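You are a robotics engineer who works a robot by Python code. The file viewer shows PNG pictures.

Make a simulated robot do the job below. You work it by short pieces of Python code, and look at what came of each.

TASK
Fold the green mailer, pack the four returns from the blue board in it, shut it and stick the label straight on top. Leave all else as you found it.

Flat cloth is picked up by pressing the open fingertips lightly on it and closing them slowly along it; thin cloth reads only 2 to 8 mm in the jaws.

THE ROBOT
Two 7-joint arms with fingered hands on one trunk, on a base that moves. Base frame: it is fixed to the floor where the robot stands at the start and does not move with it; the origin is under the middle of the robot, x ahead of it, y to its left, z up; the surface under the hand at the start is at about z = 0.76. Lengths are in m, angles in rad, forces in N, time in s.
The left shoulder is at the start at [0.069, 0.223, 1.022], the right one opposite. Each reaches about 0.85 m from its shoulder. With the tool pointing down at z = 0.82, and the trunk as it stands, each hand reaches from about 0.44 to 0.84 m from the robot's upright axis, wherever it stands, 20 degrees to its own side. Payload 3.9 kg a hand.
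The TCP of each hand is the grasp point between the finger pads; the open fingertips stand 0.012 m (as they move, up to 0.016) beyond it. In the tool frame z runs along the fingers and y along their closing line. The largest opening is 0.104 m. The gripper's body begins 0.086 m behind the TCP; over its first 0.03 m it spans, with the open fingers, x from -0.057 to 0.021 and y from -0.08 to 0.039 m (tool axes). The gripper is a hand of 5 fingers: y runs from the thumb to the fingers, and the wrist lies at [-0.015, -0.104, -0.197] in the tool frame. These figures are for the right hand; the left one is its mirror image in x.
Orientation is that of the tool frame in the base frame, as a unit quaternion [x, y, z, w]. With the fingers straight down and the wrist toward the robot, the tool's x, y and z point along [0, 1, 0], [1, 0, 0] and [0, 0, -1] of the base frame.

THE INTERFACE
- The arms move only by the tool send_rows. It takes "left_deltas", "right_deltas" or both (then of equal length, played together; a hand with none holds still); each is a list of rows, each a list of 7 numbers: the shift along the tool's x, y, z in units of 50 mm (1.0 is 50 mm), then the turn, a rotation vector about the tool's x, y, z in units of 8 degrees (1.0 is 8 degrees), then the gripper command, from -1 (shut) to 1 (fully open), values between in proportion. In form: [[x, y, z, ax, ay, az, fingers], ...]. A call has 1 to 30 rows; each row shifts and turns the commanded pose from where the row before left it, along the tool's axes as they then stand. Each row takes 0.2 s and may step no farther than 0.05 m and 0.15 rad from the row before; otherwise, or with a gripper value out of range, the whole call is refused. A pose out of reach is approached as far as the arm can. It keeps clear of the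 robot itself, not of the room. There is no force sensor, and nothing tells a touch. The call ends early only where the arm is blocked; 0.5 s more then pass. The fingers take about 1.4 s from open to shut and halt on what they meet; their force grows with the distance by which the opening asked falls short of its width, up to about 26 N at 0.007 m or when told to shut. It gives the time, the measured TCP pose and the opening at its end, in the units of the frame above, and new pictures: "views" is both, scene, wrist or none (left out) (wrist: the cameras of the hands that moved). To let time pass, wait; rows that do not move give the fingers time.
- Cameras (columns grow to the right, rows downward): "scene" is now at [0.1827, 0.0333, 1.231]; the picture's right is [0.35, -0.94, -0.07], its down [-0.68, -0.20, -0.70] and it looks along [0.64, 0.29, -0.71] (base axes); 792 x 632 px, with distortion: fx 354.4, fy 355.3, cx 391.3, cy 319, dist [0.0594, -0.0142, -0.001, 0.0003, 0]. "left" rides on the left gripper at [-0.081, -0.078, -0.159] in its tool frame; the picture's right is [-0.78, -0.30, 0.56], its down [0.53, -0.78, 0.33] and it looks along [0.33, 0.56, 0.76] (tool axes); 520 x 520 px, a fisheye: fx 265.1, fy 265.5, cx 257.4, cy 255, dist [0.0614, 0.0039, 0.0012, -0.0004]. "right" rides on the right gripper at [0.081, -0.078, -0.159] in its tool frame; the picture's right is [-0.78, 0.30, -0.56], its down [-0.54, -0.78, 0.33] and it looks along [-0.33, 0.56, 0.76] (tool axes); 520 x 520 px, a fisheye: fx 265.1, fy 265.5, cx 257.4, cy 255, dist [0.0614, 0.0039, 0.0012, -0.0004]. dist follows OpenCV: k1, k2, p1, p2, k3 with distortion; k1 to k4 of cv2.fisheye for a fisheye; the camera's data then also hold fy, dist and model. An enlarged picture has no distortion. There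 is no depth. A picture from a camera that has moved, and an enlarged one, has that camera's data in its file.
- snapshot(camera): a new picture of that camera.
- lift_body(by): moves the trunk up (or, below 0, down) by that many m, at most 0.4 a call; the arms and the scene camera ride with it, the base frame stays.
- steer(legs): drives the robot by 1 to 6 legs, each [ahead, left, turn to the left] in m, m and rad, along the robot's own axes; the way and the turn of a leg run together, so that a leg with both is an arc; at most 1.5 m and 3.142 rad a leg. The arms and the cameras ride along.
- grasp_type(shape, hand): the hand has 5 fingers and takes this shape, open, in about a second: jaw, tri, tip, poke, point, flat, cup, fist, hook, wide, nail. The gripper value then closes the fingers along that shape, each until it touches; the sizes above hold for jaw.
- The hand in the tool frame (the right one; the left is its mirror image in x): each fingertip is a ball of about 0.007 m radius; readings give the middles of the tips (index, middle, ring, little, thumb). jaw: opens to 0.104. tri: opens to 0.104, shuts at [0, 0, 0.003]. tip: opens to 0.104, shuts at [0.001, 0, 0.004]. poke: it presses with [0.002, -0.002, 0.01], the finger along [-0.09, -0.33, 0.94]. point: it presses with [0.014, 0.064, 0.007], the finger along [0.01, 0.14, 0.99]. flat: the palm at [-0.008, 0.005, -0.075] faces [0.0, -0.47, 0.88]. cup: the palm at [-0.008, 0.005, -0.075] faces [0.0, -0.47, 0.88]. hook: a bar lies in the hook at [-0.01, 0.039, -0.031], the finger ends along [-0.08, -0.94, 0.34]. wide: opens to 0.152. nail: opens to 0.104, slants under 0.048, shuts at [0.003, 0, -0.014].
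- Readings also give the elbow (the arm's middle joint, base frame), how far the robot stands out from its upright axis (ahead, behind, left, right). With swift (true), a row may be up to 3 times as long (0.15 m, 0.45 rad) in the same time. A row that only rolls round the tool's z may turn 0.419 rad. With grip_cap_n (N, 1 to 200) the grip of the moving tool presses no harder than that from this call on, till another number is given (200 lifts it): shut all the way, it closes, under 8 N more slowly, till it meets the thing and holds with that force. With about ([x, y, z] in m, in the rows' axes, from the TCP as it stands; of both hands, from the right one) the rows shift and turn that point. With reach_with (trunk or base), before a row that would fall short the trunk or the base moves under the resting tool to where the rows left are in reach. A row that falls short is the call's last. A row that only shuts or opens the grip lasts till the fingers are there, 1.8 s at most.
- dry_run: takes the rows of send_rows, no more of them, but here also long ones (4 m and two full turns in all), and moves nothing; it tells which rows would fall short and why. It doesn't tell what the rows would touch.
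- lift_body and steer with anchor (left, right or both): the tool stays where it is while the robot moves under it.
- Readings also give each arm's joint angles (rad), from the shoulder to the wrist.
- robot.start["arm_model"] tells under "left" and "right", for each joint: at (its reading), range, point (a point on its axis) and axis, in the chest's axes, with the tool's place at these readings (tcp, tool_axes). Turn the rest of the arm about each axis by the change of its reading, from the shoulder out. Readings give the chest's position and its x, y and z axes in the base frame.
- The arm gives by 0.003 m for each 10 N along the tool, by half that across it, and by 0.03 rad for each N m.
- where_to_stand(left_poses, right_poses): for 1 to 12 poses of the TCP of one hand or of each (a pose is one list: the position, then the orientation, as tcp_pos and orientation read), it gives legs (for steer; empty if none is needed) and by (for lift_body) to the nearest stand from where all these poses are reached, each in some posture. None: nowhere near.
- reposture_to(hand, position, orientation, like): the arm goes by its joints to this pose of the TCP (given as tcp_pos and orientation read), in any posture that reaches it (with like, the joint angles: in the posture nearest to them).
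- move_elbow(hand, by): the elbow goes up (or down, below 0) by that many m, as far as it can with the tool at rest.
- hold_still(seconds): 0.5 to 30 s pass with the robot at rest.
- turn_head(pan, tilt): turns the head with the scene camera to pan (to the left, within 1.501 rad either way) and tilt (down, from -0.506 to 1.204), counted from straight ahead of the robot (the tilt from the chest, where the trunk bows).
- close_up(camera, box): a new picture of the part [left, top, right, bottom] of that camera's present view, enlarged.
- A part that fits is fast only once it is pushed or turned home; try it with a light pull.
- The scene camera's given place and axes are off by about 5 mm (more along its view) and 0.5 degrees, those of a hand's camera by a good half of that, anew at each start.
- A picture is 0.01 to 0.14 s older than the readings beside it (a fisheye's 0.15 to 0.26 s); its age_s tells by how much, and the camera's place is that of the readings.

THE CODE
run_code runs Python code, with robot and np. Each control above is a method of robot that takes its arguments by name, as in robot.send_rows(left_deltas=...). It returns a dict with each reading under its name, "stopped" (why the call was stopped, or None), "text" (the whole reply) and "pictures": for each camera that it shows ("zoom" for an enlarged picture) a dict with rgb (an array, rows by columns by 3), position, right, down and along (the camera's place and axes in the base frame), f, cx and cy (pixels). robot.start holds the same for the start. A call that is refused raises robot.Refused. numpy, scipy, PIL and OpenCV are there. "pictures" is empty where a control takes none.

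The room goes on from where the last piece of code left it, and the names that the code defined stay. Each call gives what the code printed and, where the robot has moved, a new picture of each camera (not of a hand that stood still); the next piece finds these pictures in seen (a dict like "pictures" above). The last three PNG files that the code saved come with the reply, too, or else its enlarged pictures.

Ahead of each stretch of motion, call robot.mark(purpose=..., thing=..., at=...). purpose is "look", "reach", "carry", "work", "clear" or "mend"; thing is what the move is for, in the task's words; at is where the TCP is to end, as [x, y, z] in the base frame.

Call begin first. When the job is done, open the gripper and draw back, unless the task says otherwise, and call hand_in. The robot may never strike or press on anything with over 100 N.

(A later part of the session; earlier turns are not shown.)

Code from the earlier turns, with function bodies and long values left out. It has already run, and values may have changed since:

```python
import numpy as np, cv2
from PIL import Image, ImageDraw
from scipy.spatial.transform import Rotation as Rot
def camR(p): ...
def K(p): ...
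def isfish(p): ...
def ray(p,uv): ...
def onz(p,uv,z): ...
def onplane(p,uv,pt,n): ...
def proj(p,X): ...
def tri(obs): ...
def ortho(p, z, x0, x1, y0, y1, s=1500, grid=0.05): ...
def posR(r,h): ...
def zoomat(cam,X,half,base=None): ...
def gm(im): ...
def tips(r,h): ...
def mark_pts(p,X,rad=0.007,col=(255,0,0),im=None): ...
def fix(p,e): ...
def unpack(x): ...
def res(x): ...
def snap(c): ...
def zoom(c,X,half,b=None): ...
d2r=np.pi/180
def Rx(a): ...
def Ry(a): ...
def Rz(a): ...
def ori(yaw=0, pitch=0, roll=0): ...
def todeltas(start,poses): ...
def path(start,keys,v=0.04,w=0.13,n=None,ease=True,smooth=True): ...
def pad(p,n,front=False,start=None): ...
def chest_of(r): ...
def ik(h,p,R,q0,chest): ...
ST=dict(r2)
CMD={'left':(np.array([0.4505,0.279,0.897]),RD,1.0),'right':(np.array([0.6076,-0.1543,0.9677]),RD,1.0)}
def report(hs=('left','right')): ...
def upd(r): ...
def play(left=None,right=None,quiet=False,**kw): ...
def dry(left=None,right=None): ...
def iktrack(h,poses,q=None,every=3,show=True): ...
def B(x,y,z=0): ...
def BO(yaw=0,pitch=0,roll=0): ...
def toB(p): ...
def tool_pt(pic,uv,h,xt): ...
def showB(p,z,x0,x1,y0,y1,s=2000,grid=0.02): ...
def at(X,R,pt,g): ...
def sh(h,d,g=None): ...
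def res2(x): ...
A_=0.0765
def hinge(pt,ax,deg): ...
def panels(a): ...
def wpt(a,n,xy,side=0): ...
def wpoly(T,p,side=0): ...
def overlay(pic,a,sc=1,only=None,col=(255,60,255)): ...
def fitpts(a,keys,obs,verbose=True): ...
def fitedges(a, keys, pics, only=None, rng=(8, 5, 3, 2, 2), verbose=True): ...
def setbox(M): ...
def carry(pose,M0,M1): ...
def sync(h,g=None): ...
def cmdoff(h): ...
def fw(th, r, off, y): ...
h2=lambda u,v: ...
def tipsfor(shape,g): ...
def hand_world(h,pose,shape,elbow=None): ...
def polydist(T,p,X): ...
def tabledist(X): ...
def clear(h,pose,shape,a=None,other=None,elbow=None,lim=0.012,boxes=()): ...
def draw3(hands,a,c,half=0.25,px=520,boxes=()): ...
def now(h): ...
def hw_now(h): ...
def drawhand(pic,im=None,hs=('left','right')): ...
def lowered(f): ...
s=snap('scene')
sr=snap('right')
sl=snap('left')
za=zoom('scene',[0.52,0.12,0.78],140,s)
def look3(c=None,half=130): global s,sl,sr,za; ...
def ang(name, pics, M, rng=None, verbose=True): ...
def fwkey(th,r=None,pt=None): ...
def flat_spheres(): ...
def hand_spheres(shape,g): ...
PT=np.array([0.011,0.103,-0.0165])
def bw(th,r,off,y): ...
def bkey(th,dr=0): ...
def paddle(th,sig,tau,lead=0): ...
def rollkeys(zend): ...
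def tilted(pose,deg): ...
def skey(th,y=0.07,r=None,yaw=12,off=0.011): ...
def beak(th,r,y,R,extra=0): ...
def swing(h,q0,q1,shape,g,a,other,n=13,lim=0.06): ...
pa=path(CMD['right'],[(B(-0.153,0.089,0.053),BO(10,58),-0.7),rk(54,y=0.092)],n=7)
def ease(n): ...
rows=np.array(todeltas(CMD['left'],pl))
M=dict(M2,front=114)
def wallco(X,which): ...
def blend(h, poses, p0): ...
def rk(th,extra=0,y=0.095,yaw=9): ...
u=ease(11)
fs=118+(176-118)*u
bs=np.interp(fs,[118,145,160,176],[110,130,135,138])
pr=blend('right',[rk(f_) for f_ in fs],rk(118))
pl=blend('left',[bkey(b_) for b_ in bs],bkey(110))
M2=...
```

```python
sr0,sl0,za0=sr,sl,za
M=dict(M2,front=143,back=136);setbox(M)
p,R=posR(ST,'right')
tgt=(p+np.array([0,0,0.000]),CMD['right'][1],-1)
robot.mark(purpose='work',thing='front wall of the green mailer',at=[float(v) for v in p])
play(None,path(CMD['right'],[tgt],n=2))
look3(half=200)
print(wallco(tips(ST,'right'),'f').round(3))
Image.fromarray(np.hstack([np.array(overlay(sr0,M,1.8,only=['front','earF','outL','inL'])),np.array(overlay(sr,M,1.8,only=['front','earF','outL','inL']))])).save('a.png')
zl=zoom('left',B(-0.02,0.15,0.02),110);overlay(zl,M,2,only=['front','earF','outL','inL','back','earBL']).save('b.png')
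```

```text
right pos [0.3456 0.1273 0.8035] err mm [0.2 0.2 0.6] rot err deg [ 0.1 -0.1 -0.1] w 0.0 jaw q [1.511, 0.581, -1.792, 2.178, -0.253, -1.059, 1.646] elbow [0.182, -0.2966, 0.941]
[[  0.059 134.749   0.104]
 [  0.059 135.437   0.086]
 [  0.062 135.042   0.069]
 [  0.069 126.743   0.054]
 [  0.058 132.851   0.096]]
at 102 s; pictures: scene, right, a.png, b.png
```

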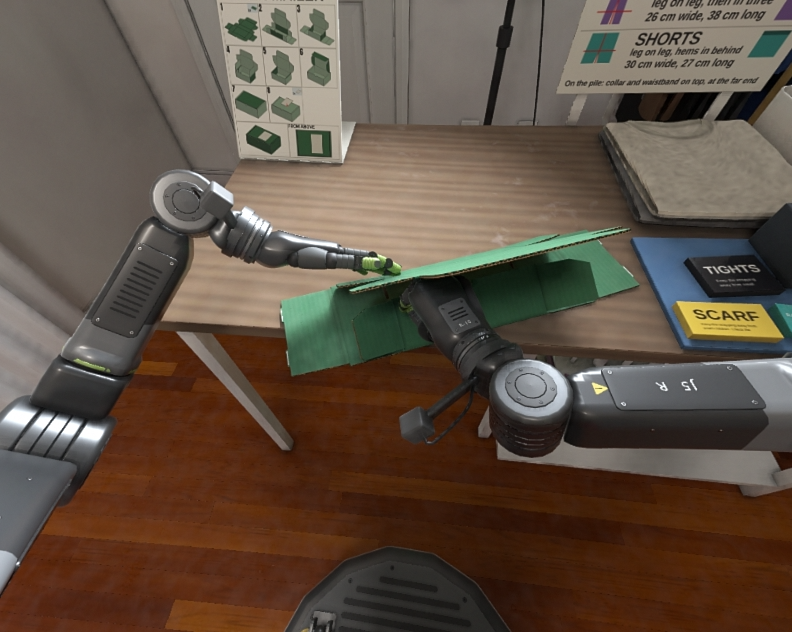

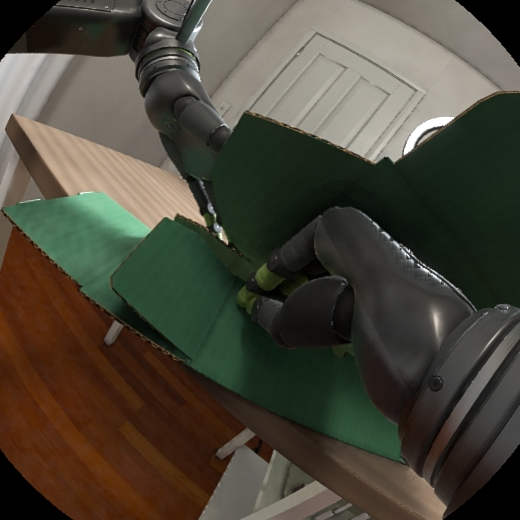

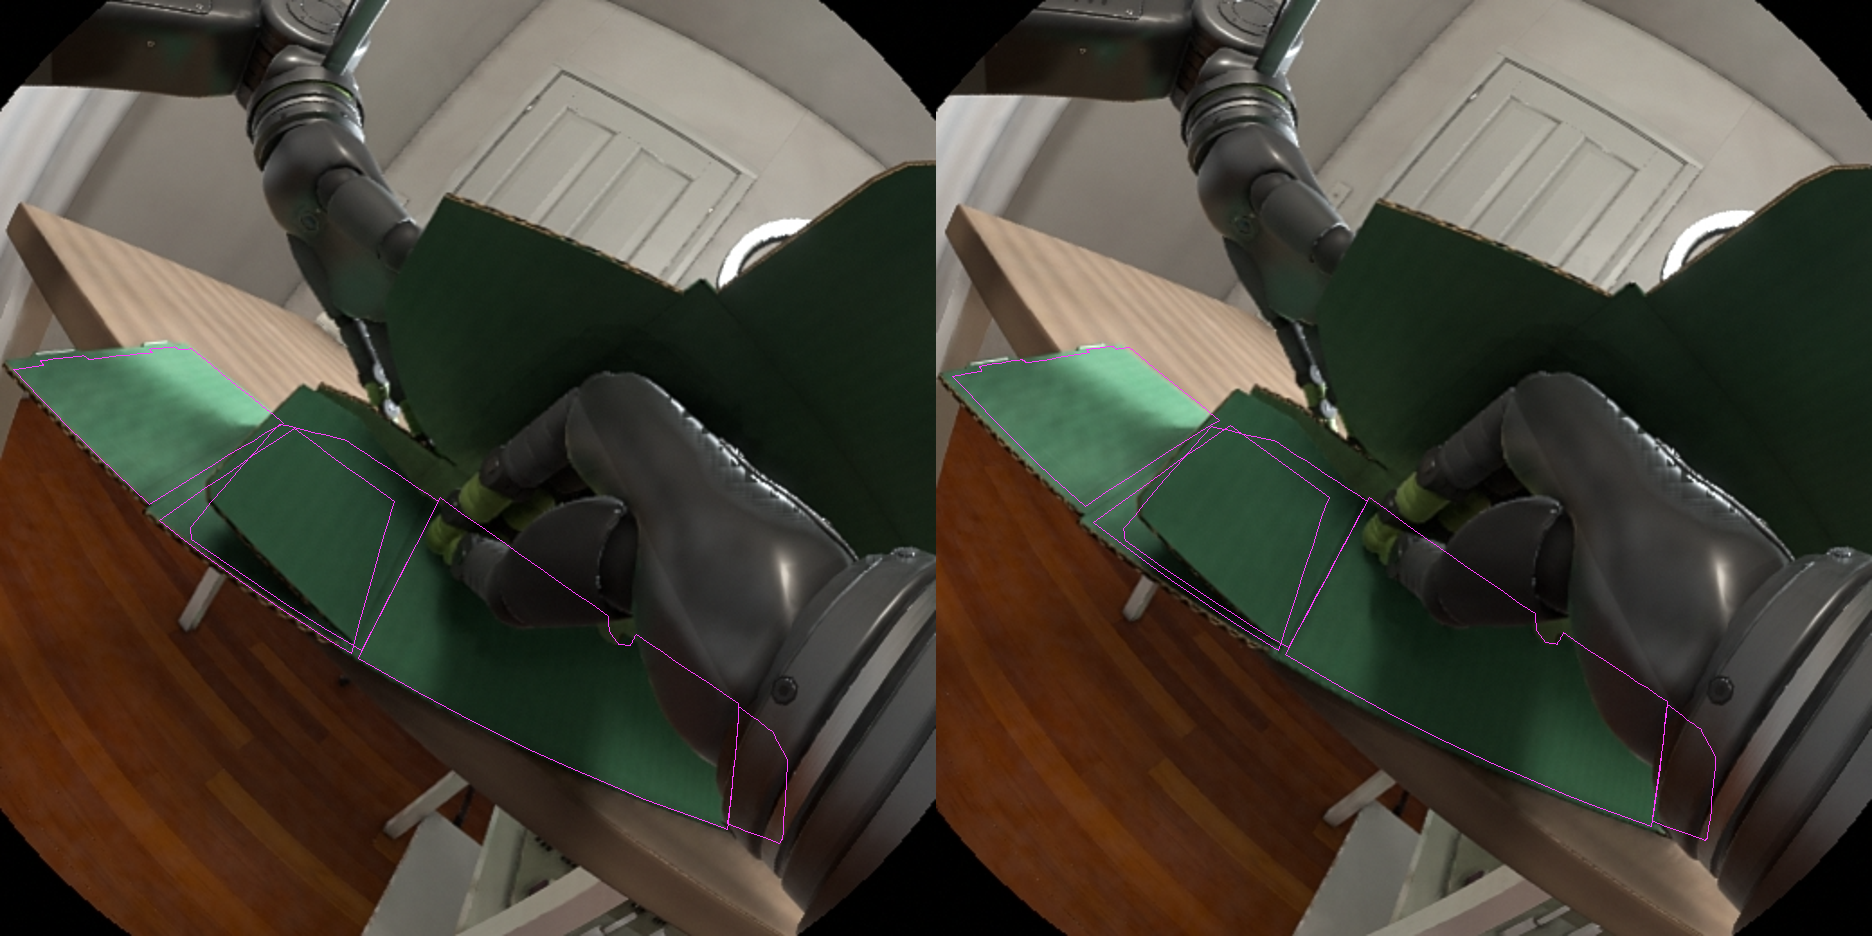

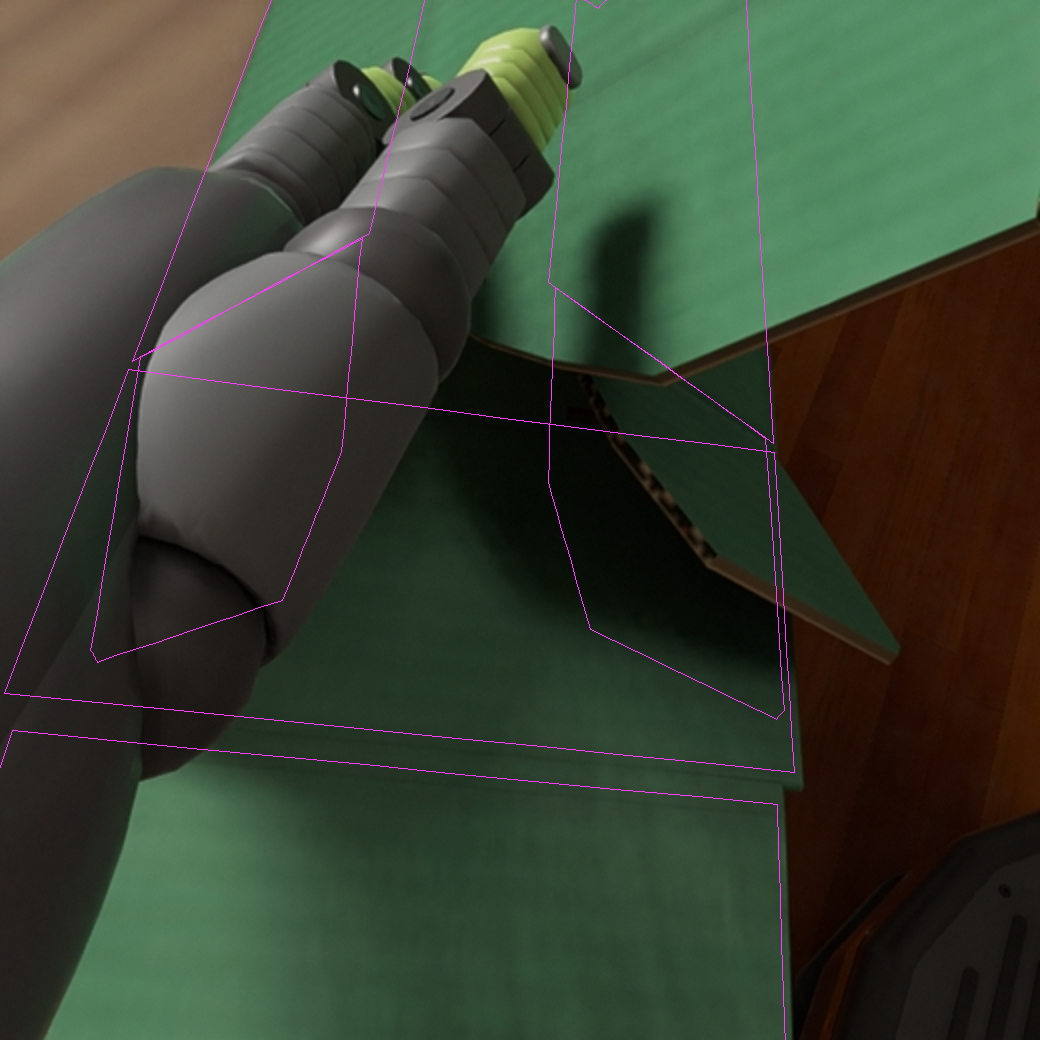

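```python
M=dict(M,front=143,back=136);setbox(M)
def rk(th,extra=0,y=0.097,yaw=9):
    return beak(th,np.interp(th,[60,110,145],[0.064,0.063,0.058]),y,BO(yaw,np.interp(th,[60,110,145],[58,49,41])),extra)
print(toB(CMD['right'][0]),toB(rk(143)[0]),toB(CMD['left'][0]),[toB(bkey(t)[0]) for t in (140,144,148)])
u=ease(10);fs=143+(60-143)*u
pr=blend('right',[rk(f_) for f_ in fs],rk(143))
print(wallco(CMD['left'][0]+CMD['left'][1].apply(PT),'b'))
# left: turn the present pose about the back crease
def about(pose,pt,ax,deg):
    Rr=Rot.from_rotvec(np.array(ax,float)*deg*d2r);return (pt+Rr.apply(pose[0]-pt),Rr*pose[1],pose[2])
AXB=Rz(M['yaw']).apply([0,-1,0])
pl=[CMD['left']]*6+[about(CMD['left'],B(A_,0,0.0015),AXB,d) for d in (2,5,8,10)]
for a_,b_,f_,bb in zip(pr,pl,fs,[136]*6+[138,141,144,146]):
    print(round(f_),round(bb),clear('right',a_,'jaw',dict(M,front=max(f_,74),back=bb,lid=0),other=hand_world('left',b_,'flat')))
dry(pl,pr);
```

```text
[-0.0394  0.0965  0.0429] [-0.0379  0.0966  0.0467] [-0.0296  0.1911  0.0533] [array([-0.0187,  0.1898,  0.0504]), array([-0.02  ,  0.1907,  0.0447]), array([-0.021 ,  0.1916,  0.039 ])]
[[  0.0737 137.2303   0.1   ]]
138 136 front:m3 -2,t3 -1,i3 0 | lid:palm 1,r2 4,r1 4 | flap:palm 11 | earFL:i3 6 | wingL:i1 9,i2 9,palm 10 | OTHER:i2-i3 27
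129 136 front:m3 -1,r3 1,i3 1 | lid:palm 4,r2 6,r1 6 | flap:palm 7 | earFL:i3 7 | wingL:i1 10,i2 10 | OTHER:i3-i3 35
120 136 front:m3 -0,r3 1,i3 2 | lid:r2 9,r1 9,m2 10 | flap:palm 10 | earFL:i3 7
111 136 front:m3 -0,r3 1,i3 3 | earFL:i3 8
102 136 front:m3 0,r3 1,i3 3 | earFL:i3 8
92 136 front:m3 1,r3 1,i3 3 | earFL:i3 8
83 138 front:r3 1,m3 1,i3 3 | earFL:i3 8
74 141 front:m3 -0,r3 -0,m2 3 | earFL:i3 8,i2 11
65 144 front:m3 10,m2 10,r3 11
60 146 
every row is in reach
left fingertips at the last pose, as now bent (base frame): [[0.378, 0.147, 0.82], [0.396, 0.15, 0.802], [0.408, 0.17, 0.795], [0.409, 0.204, 0.792], [0.343, 0.168, 0.855]]
right fingertips at the last pose, as now bent (base frame): [[0.266, 0.101, 0.812], [0.274, 0.084, 0.811], [0.282, 0.069, 0.813], [0.283, 0.052, 0.822], [0.267, 0.092, 0.812]]
at 105 s; pictures: scene
```

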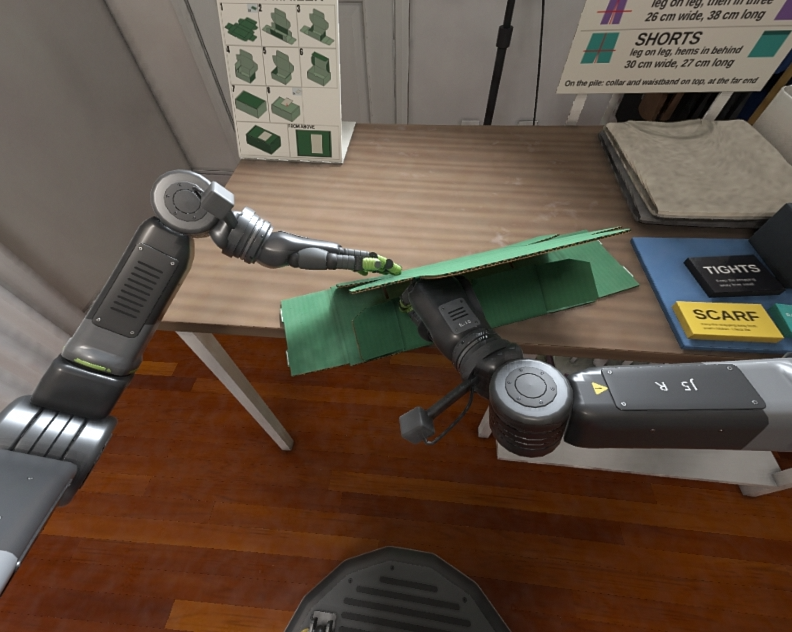

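```python
def rk(th,extra=0,y=0.097,yaw=9):
    return beak(th,np.interp(th,[60,110,145],[0.064,0.062,0.057]),y,BO(yaw,np.interp(th,[60,110,130,145],[58,53,48,41])),extra)
pr=blend('right',[rk(f_) for f_ in fs],rk(143))
robot.mark(purpose='work',thing='back wall of the green mailer',at=[float(v) for v in pl[-1][0]])
play(pl,pr)
look3(half=200)
M2=fitedges(dict(M,front=75,back=143,lid=0),['x','y','yaw','back','lid','inL','inR'],[za,s,sr],only=['in','lid','flap','wing','out'],rng=(12,8,5,3,2,2))
setbox(M2);print(wallco(tips(ST,'right'),'f').round(3));print(wallco(tips(ST,'left'),'b').round(3))
overlay(za,M2,1.6).save('a.png');overlay(sr,M2,2.2).save('b.png');overlay(sl,M2,2.2).save('c.png')
```

```text
left pos [0.3085 0.2136 0.7935] err mm [-0.9 -1.  -0.6] rot err deg [-0.  -1.2  0.5] w 0.0958 flat q [0.824, 0.632, -0.405, 1.796, 1.525, -1.473, 0.061] elbow [0.0813, 0.5009, 0.8102]
right pos [0.2647 0.0922 0.8105] err mm [-0.9  0.4  0.5] rot err deg [-0.1  0.2 -0.2] w 0.0 jaw q [1.246, 0.724, -1.894, 2.365, -0.918, -1.213, 1.758] elbow [0.1294, -0.3368, 0.8852]
{'x': 0.4029, 'y': 0.0484, 'yaw': 29.1312, 'back': 130.0892, 'lid': 14.9536, 'inL': 2.7302, 'inR': 0.6827} n 549 med mm 0.67
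[[ 0.054 70.261  0.113]
 [ 0.053 70.781  0.094]
 [ 0.055 68.83   0.078]
 [ 0.067 66.244  0.062]
 [ 0.055 66.994  0.104]]
[[  0.079 129.88    0.098]
 [  0.053 129.528   0.093]
 [  0.039 109.337   0.104]
 [  0.033  82.905   0.135]
 [  0.118 127.057   0.134]]
at 108 s; pictures: scene, right, left, a.png, b.png, c.png
```

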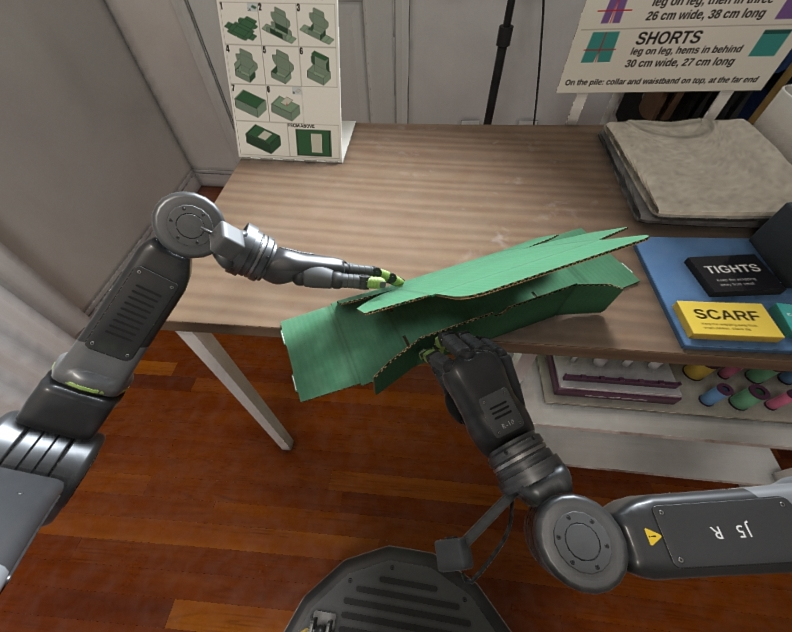

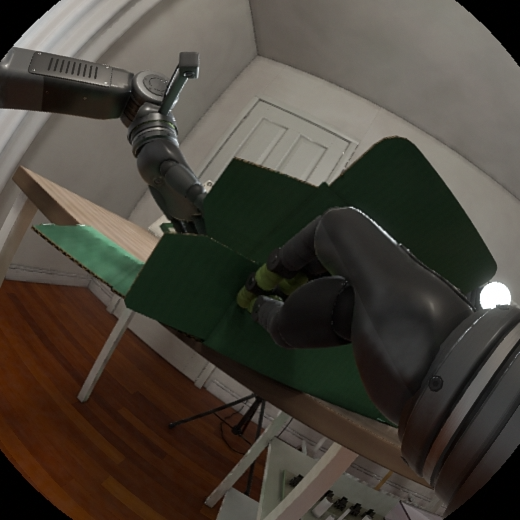

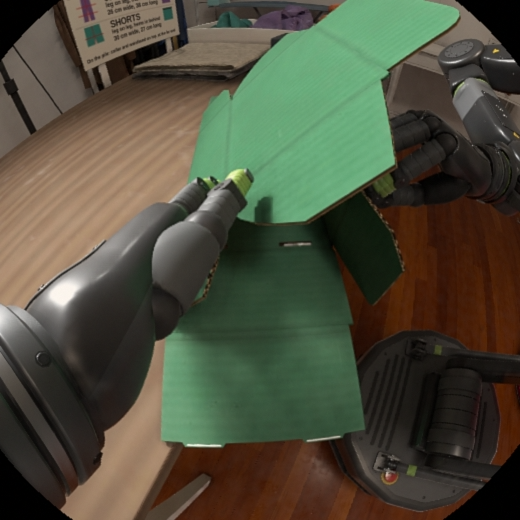

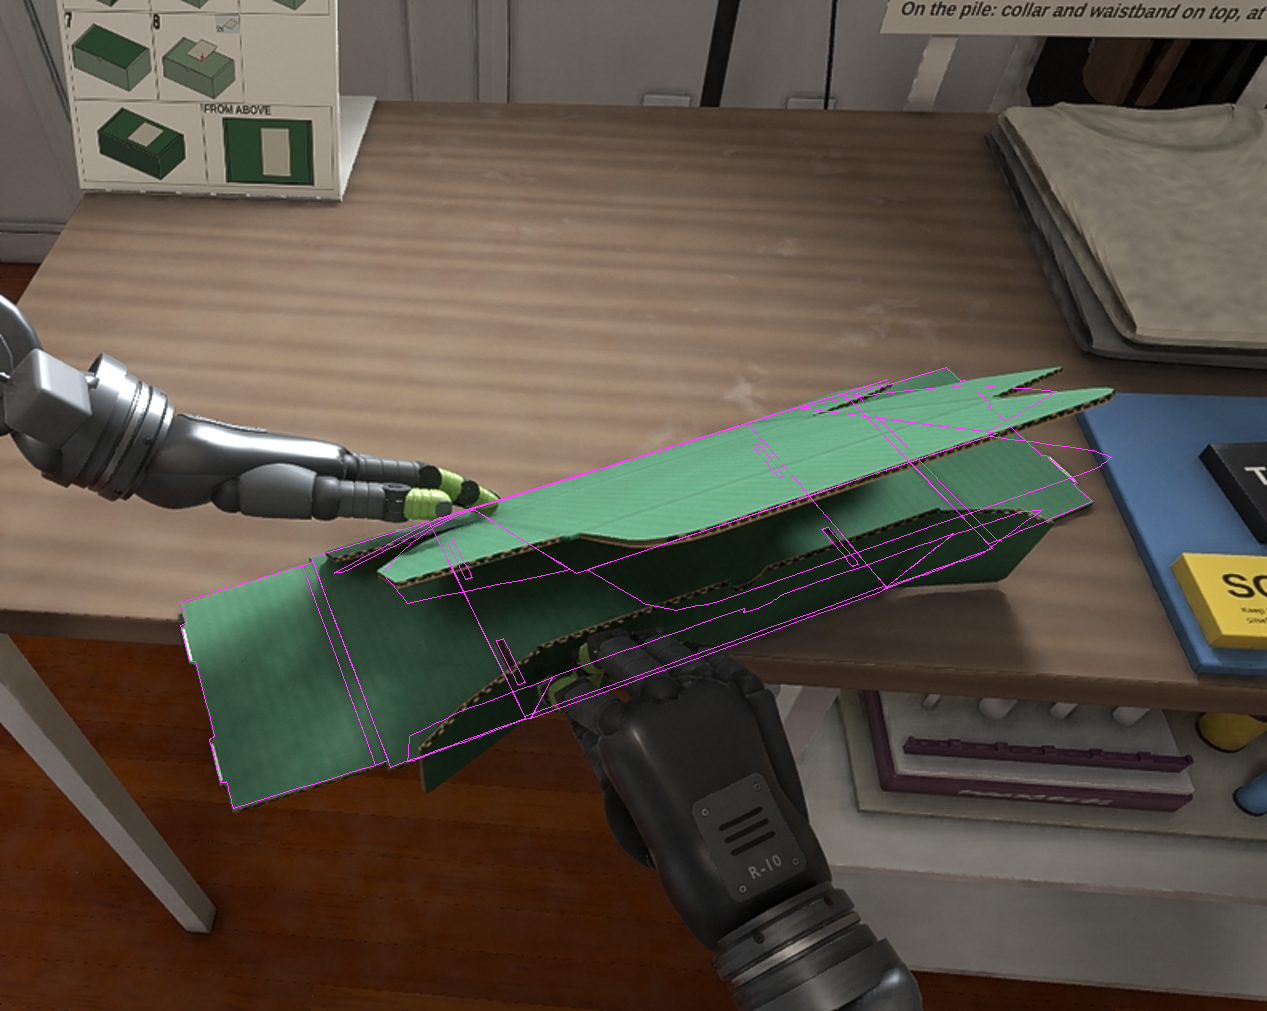

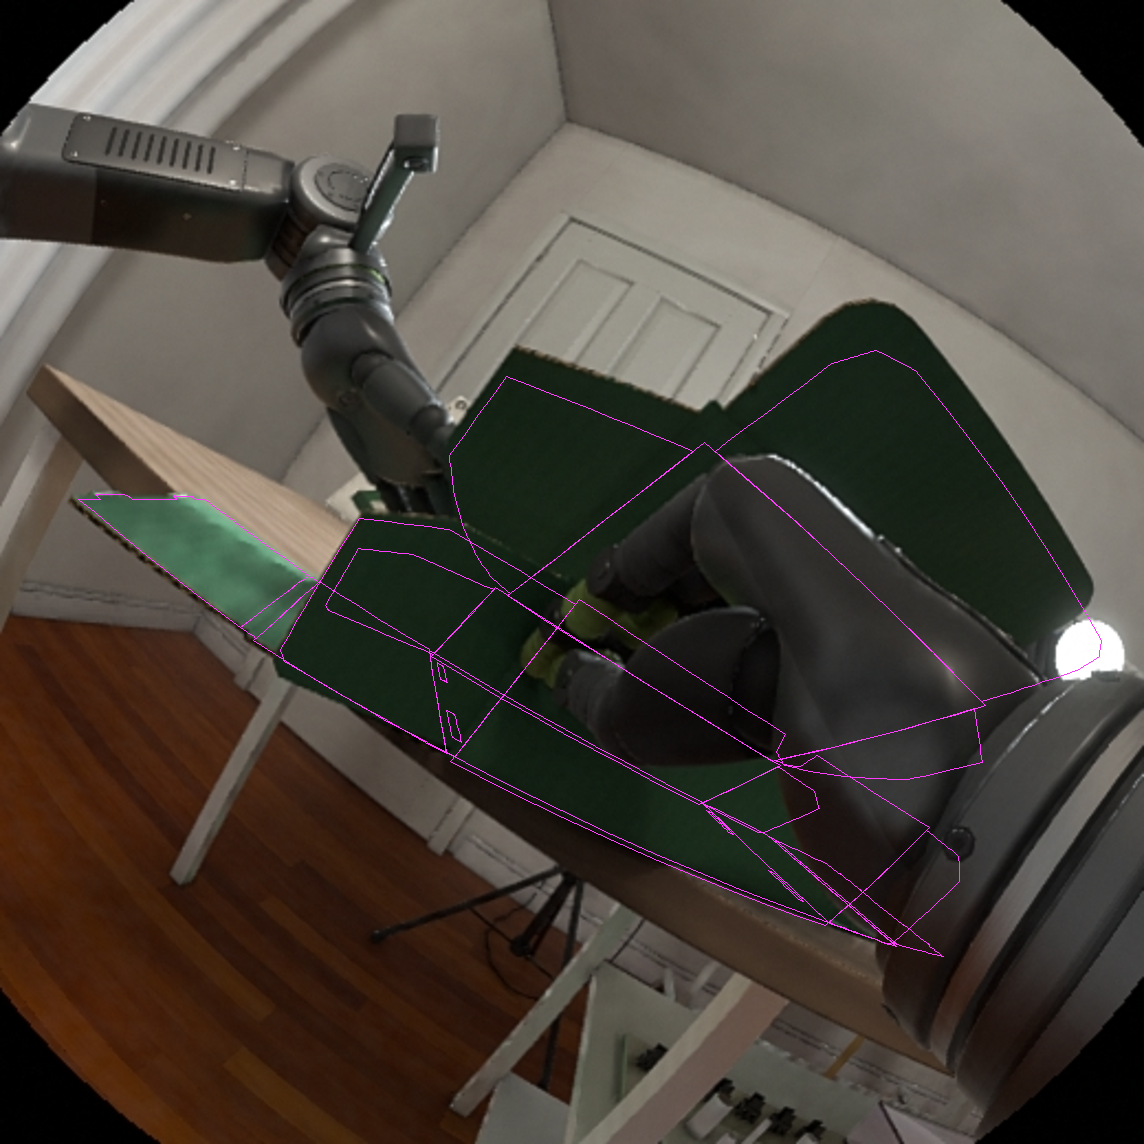

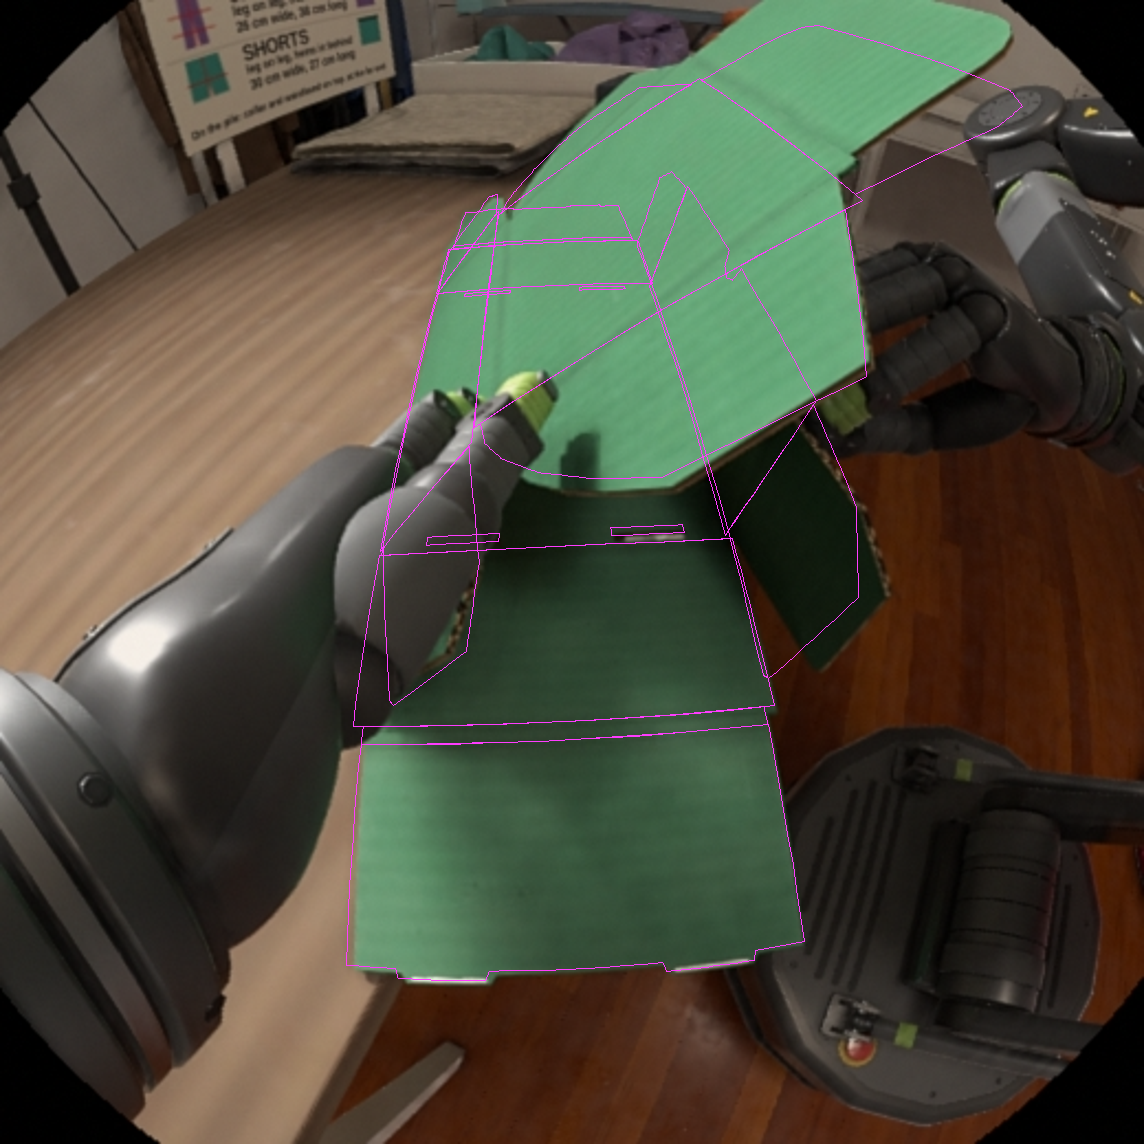

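```python
M2=fitedges(dict(M2,front=80,back=137,lid=1,earFL=-20,earFR=-20),['x','y','yaw','back','lid','flap','inL','inR','wingL','wingR'],[za,s,sr,sl],only=['in','lid','flap','wing'],rng=(12,8,5,3,2,2))
M2=fitedges(M2,['front','earFL','earFR'],[za,sr,sl],only=['front','earF'],rng=(10,6,4,3,2))
setbox(M2);print(wallco(tips(ST,'right'),'f').round(3));print(wallco(tips(ST,'left'),'b').round(3))
overlay(za,M2,1.6).save('a.png');Image.fromarray(np.hstack([np.array(overlay(sr,M2,1.7)),np.array(overlay(sl,M2,1.7))])).save('b.png')
```

```text
{'x': 0.4026, 'y': 0.0484, 'yaw': 29.1223, 'back': 129.9168, 'lid': 15.0232, 'flap': -19.2035, 'inL': 2.7866, 'inR': 1.0685, 'wingL': 0.2142, 'wingR': -9.7834} n 595 med mm 0.48
{'front': 85.5967, 'earFL': -16.692, 'earFR': -17.097} n 226 med mm 1.23
[[ 0.054 70.55   0.113]
 [ 0.053 71.078  0.094]
 [ 0.055 69.116  0.077]
 [ 0.067 66.477  0.062]
 [ 0.055 67.273  0.103]]
[[  0.079 129.719   0.098]
 [  0.053 129.285   0.093]
 [  0.039 108.939   0.104]
 [  0.033  82.411   0.134]
 [  0.118 126.948   0.134]]
at 108 s; pictures: a.png, b.png
```

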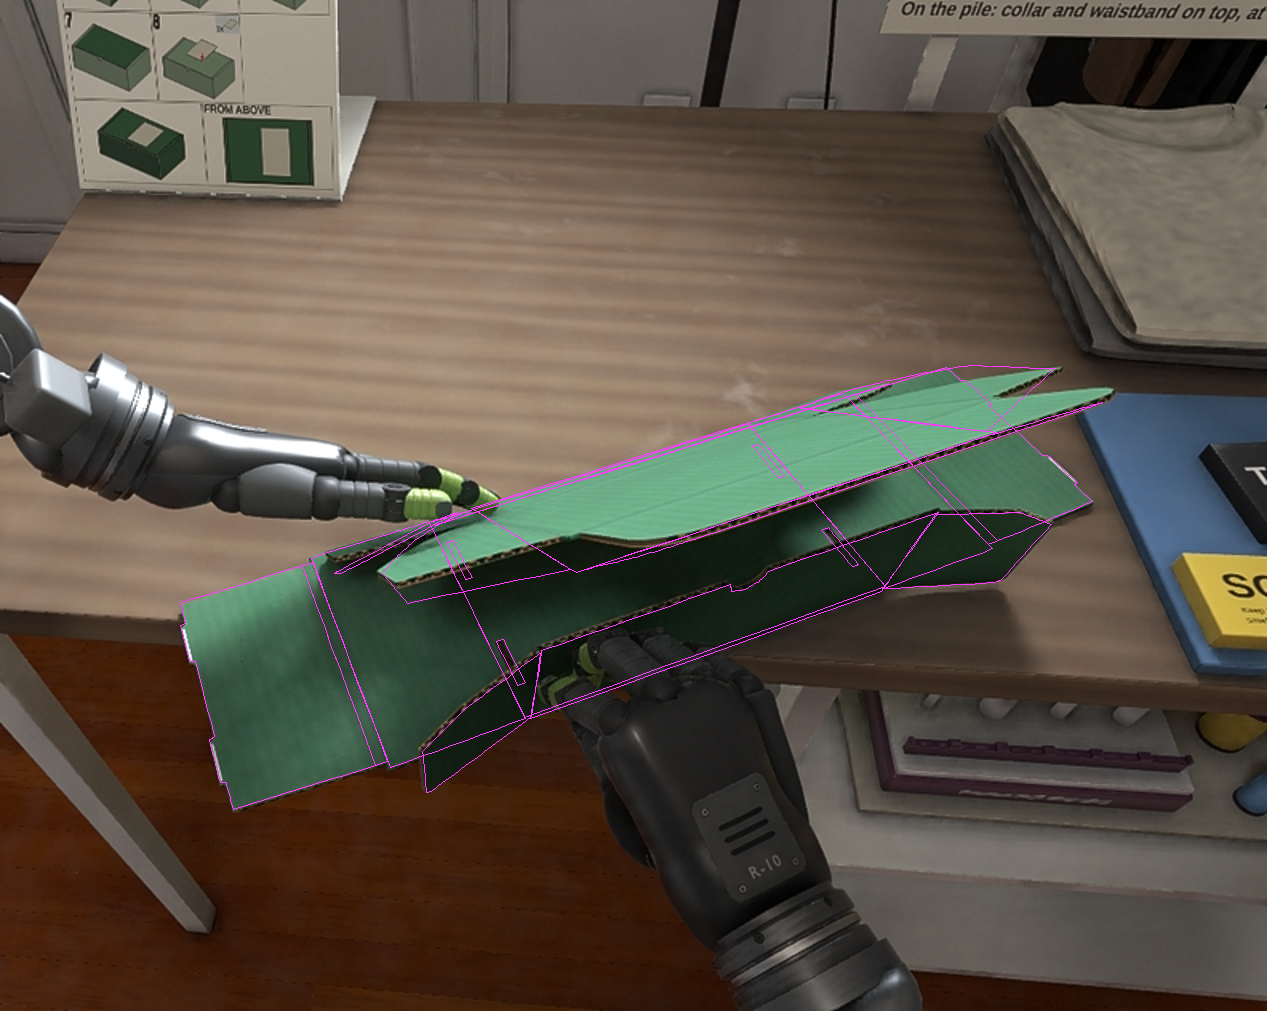

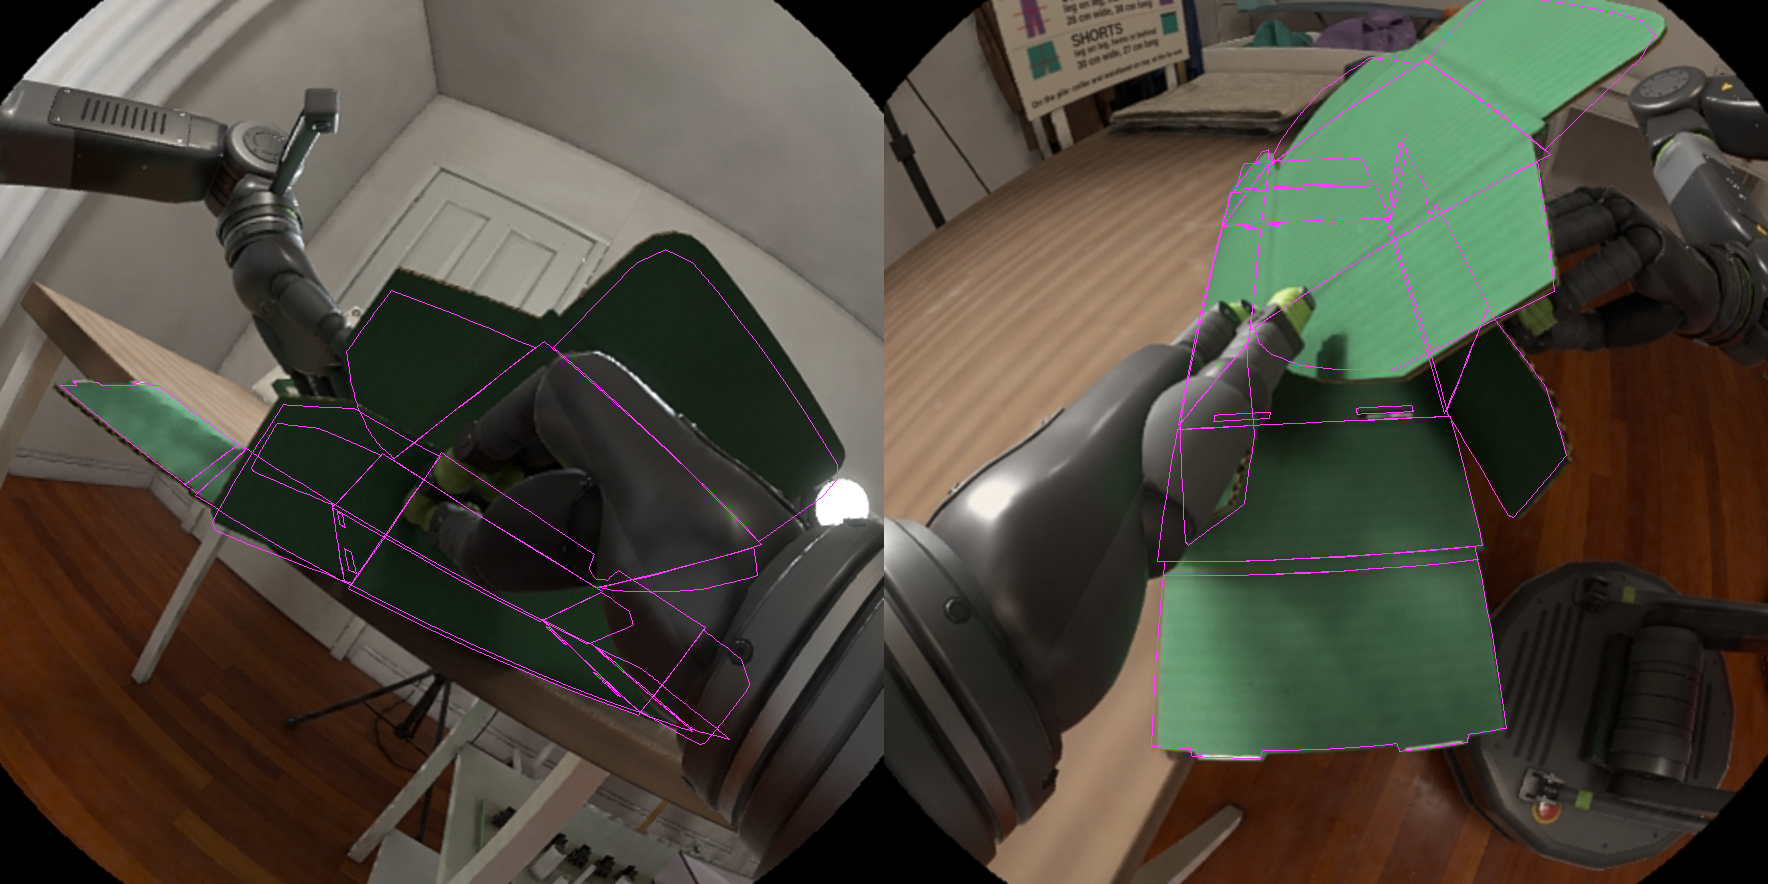

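```python
M2.update(back=137,lid=0,flap=0,wingL=0,wingR=0)
M2=fitedges(M2,['back'],[sr,sl],only=['lid','flap','wingL'],rng=(8,5,3))
M2=fitedges(M2,['back','lid','flap','wingL'],[sr,sl],only=['lid','flap','wingL'],rng=(4,3,2))
M2=fitedges(dict(M2,earBL=0),['earBL'],[sr,sl,za],only=['earBL'],rng=(8,4,3,2))
Image.fromarray(np.hstack([np.array(overlay(sr,M2,1.7)),np.array(overlay(sl,M2,1.7))])).save('b.png');overlay(za,M2,1.6).save('a.png')
```

```text
{'back': 136.714} n 90 med mm 3.51
{'back': 138.9843, 'lid': -2.7631, 'flap': -5.1336, 'wingL': 2.3576} n 60 med mm 0.97
{'earBL': -1.8892} n 18 med mm 0.24
at 108 s; pictures: b.png, a.png
```

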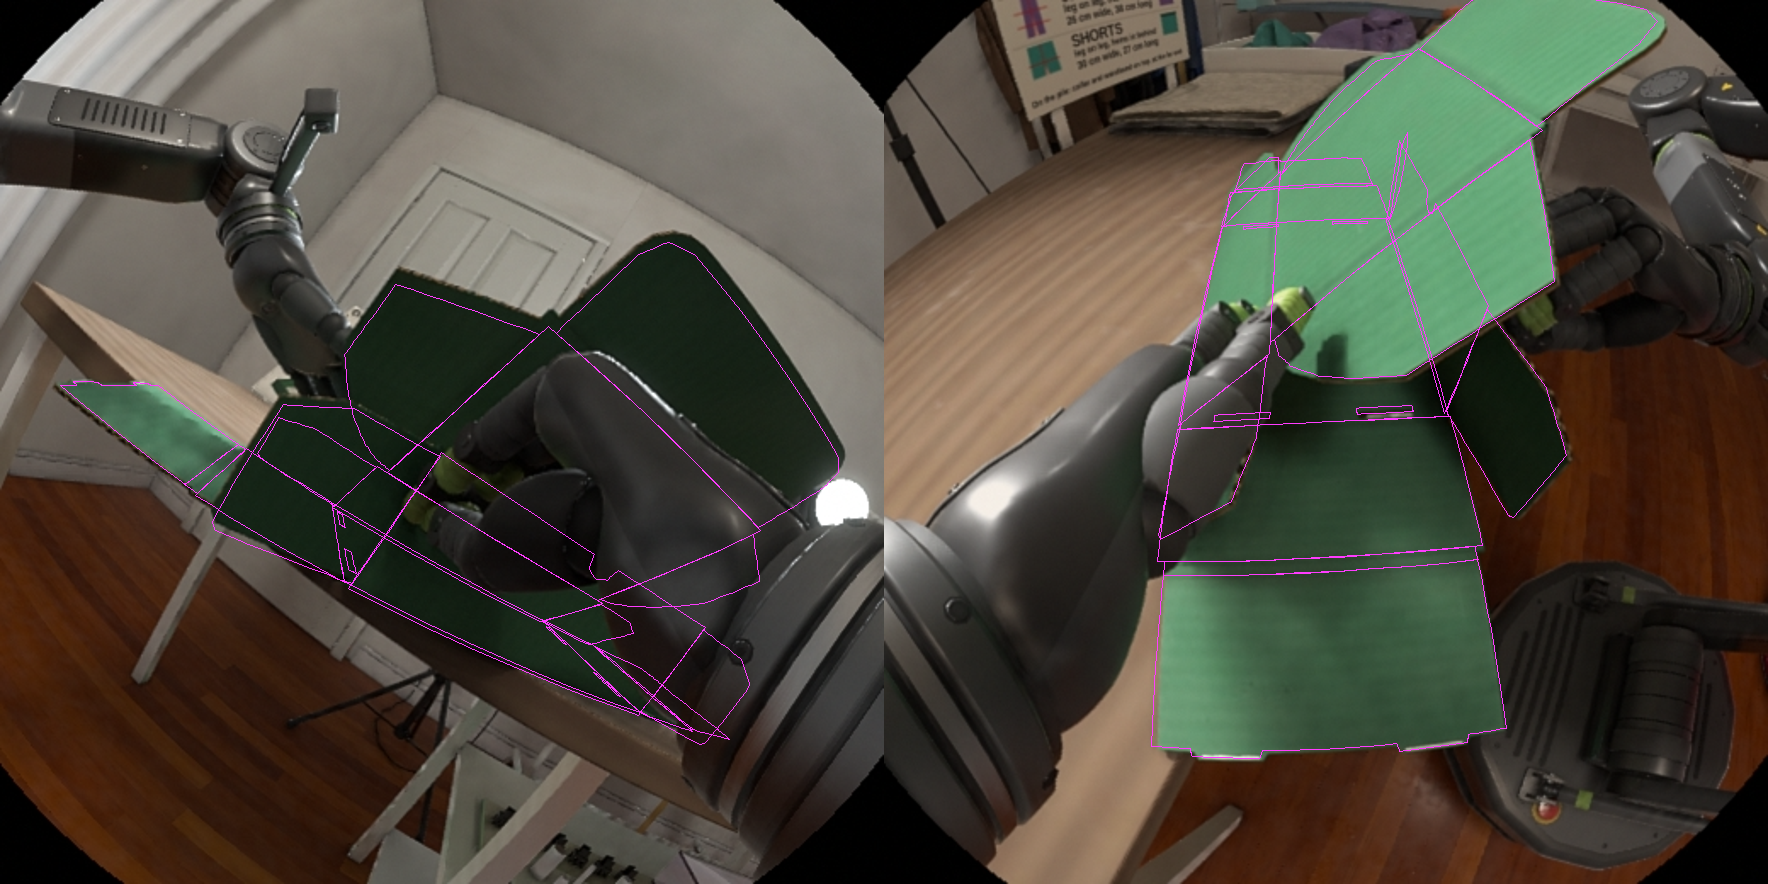

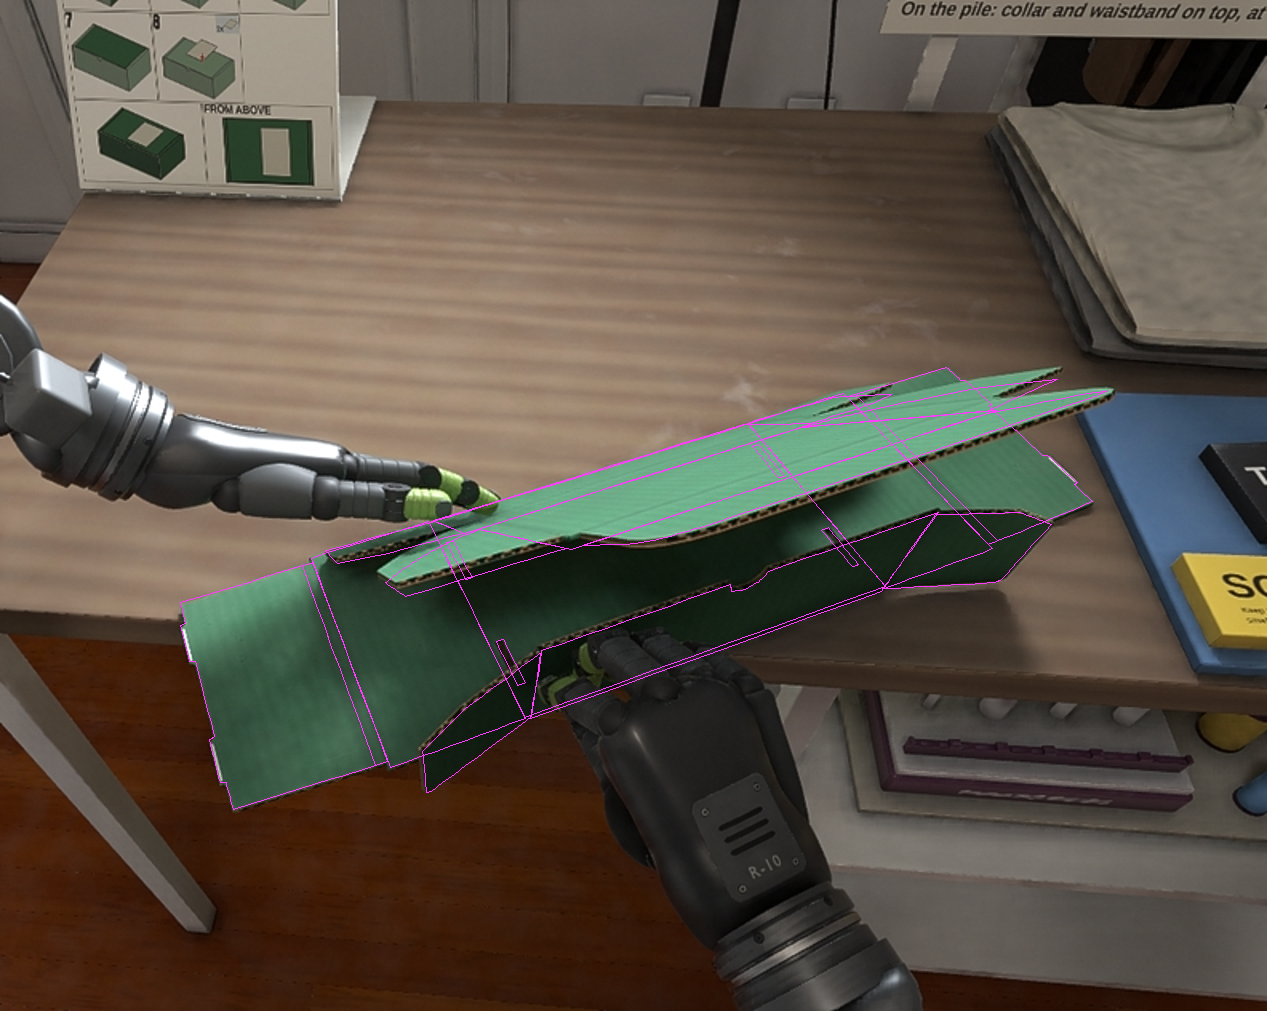

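```python
M=dict(M2,lid=-2,flap=0,wingL=0,front=86,back=138,earBL=-2);setbox(M)
AXB=Rz(M['yaw']).apply([0,-1,0])
def rk2(th): return beak(th,0.053,0.104,CMD['right'][1])
print(toB(CMD['right'][0]),toB(rk2(80)[0]))
pr=blend('right',[rk2(f_) for f_ in (84,91,98,101,102,102)],rk2(80))
dl=(0,0,2,5,8,10)
pl=[about(CMD['left'],B(A_,0,0.0015),AXB,d) for d in dl]
for a_,b_,d in zip(pr,pl,dl):
    print(clear('right',a_,'jaw',dict(M,front=100,back=138+d*.7),other=hand_world('left',b_,'flat')),'||',clear('left',b_,'flat',dict(M,front=100,back=138+d*.7)))
dry(pl,pr);
```

```text
[-0.0985  0.1045  0.05  ] [-0.1027  0.1038  0.0531]
front:m3 12 || back:i3 -4,m3 -2 | lid:i3 -4 | earBL:i3 2,r3 6,i1 7 | wingL:i3 -1
front:m3 6,i3 7,r3 8 | earFL:i3 8 || back:i3 -4,m3 -2 | lid:i3 -4 | earBL:i3 2,r3 6,i1 7 | wingL:i3 -1
front:m3 -0,i3 1,r3 2 | earFL:i3 2 || back:i3 -5,m3 -2 | lid:i3 -5 | earBL:i3 1,r3 5,i1 6 | wingL:i3 -2,t3 4
front:m3 -3,i3 -1,r3 -0 | earFL:i3 -0 || back:i3 -6,m3 -3 | lid:i3 -5 | earBL:i3 0,r3 5,i1 5 | wingL:i3 -3,t3 2
front:m3 -3,i3 -2,r3 -1 | earFL:i3 -0 || back:i3 -7,m3 -4 | lid:i3 -6 | earBL:i3 -0,i1 4,r3 5 | wingL:i3 -3,t3 0
front:m3 -2,i3 -1,r3 0 | lid:m2 8,m1 8,r2 9 | earFL:i3 0 | wingL:i1 10,i2 10 || back:i3 -7,m3 -4 | lid:i3 -6 | earBL:i3 -1,i1 4,r3 4 | wingL:i3 -4,t3 -1,i1 2
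every row is in reach
left fingertips at the last pose, as now bent (base frame): [[0.37, 0.142, 0.811], [0.39, 0.148, 0.794], [0.403, 0.167, 0.793], [0.404, 0.202, 0.792], [0.33, 0.161, 0.841]]
right fingertips at the last pose, as now bent (base frame): [[0.283, 0.109, 0.82], [0.292, 0.092, 0.819], [0.299, 0.078, 0.821], [0.3, 0.06, 0.83], [0.284, 0.099, 0.82]]
at 108 s; pictures: scene
```

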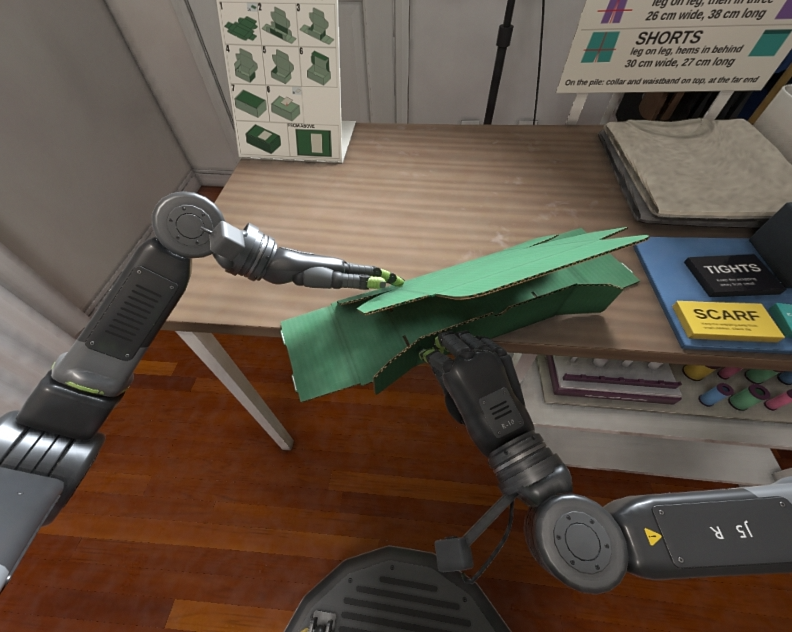

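```python
robot.mark(purpose='work',thing='back wall of the green mailer',at=[float(v) for v in pl[-1][0]])
play(pl,pr)
look3(half=200)
M2=fitedges(dict(M,front=100,back=143),['x','y','yaw','inL','inR'],[za,s,sr,sl],only=['in'],rng=(12,8,5,3,2,2))
M2=fitedges(M2,['back'],[sr,sl],only=['lid','flap','wingL'],rng=(12,8,5,3))
M2=fitedges(M2,['front','earFL','earFR'],[za,sr,sl],only=['front','earF'],rng=(10,6,4,3,2))
setbox(M2);print(wallco(tips(ST,'right'),'f').round(3));print(wallco(tips(ST,'left'),'b').round(3))
overlay(za,M2,1.6).save('a.png');Image.fromarray(np.hstack([np.array(overlay(sr,M2,1.7)),np.array(overlay(sl,M2,1.7))])).save('b.png')
```

```text
left pos [0.3063 0.2109 0.7811] err mm [ 0.8 -1.5  0.9] rot err deg [-0.7 -1.2  0.7] w 0.0 flat q [0.775, 0.661, -0.419, 1.916, 1.395, -1.398, 0.042] elbow [0.0668, 0.5073, 0.8111]
right pos [0.2823 0.1    0.8185] err mm [ 0.4 -0.1  0.8] rot err deg [-0.1  0.2 -0. ] w 0.0 jaw q [1.288, 0.695, -1.869, 2.332, -0.855, -1.196, 1.765] elbow [0.1421, -0.3285, 0.8935]
{'x': 0.4006, 'y': 0.0467, 'yaw': 29.0218, 'inL': 2.6113, 'inR': 1.5724} n 254 med mm 0.58
{'back': 142.4508} n 89 med mm 2.25
{'front': 105.6689, 'earFL': -17.9313, 'earFR': -13.4435} n 166 med mm 1.06
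[[ 0.057 92.688  0.111]
 [ 0.058 94.397  0.092]
 [ 0.059 92.081  0.076]
 [ 0.069 86.019  0.061]
 [ 0.058 90.464  0.102]]
[[  0.077 134.633   0.096]
 [  0.053 131.279   0.092]
 [  0.039 112.259   0.104]
 [  0.034  85.837   0.134]
 [  0.117 134.75    0.133]]
at 112 s; pictures: scene, right, left, a.png, b.png
```

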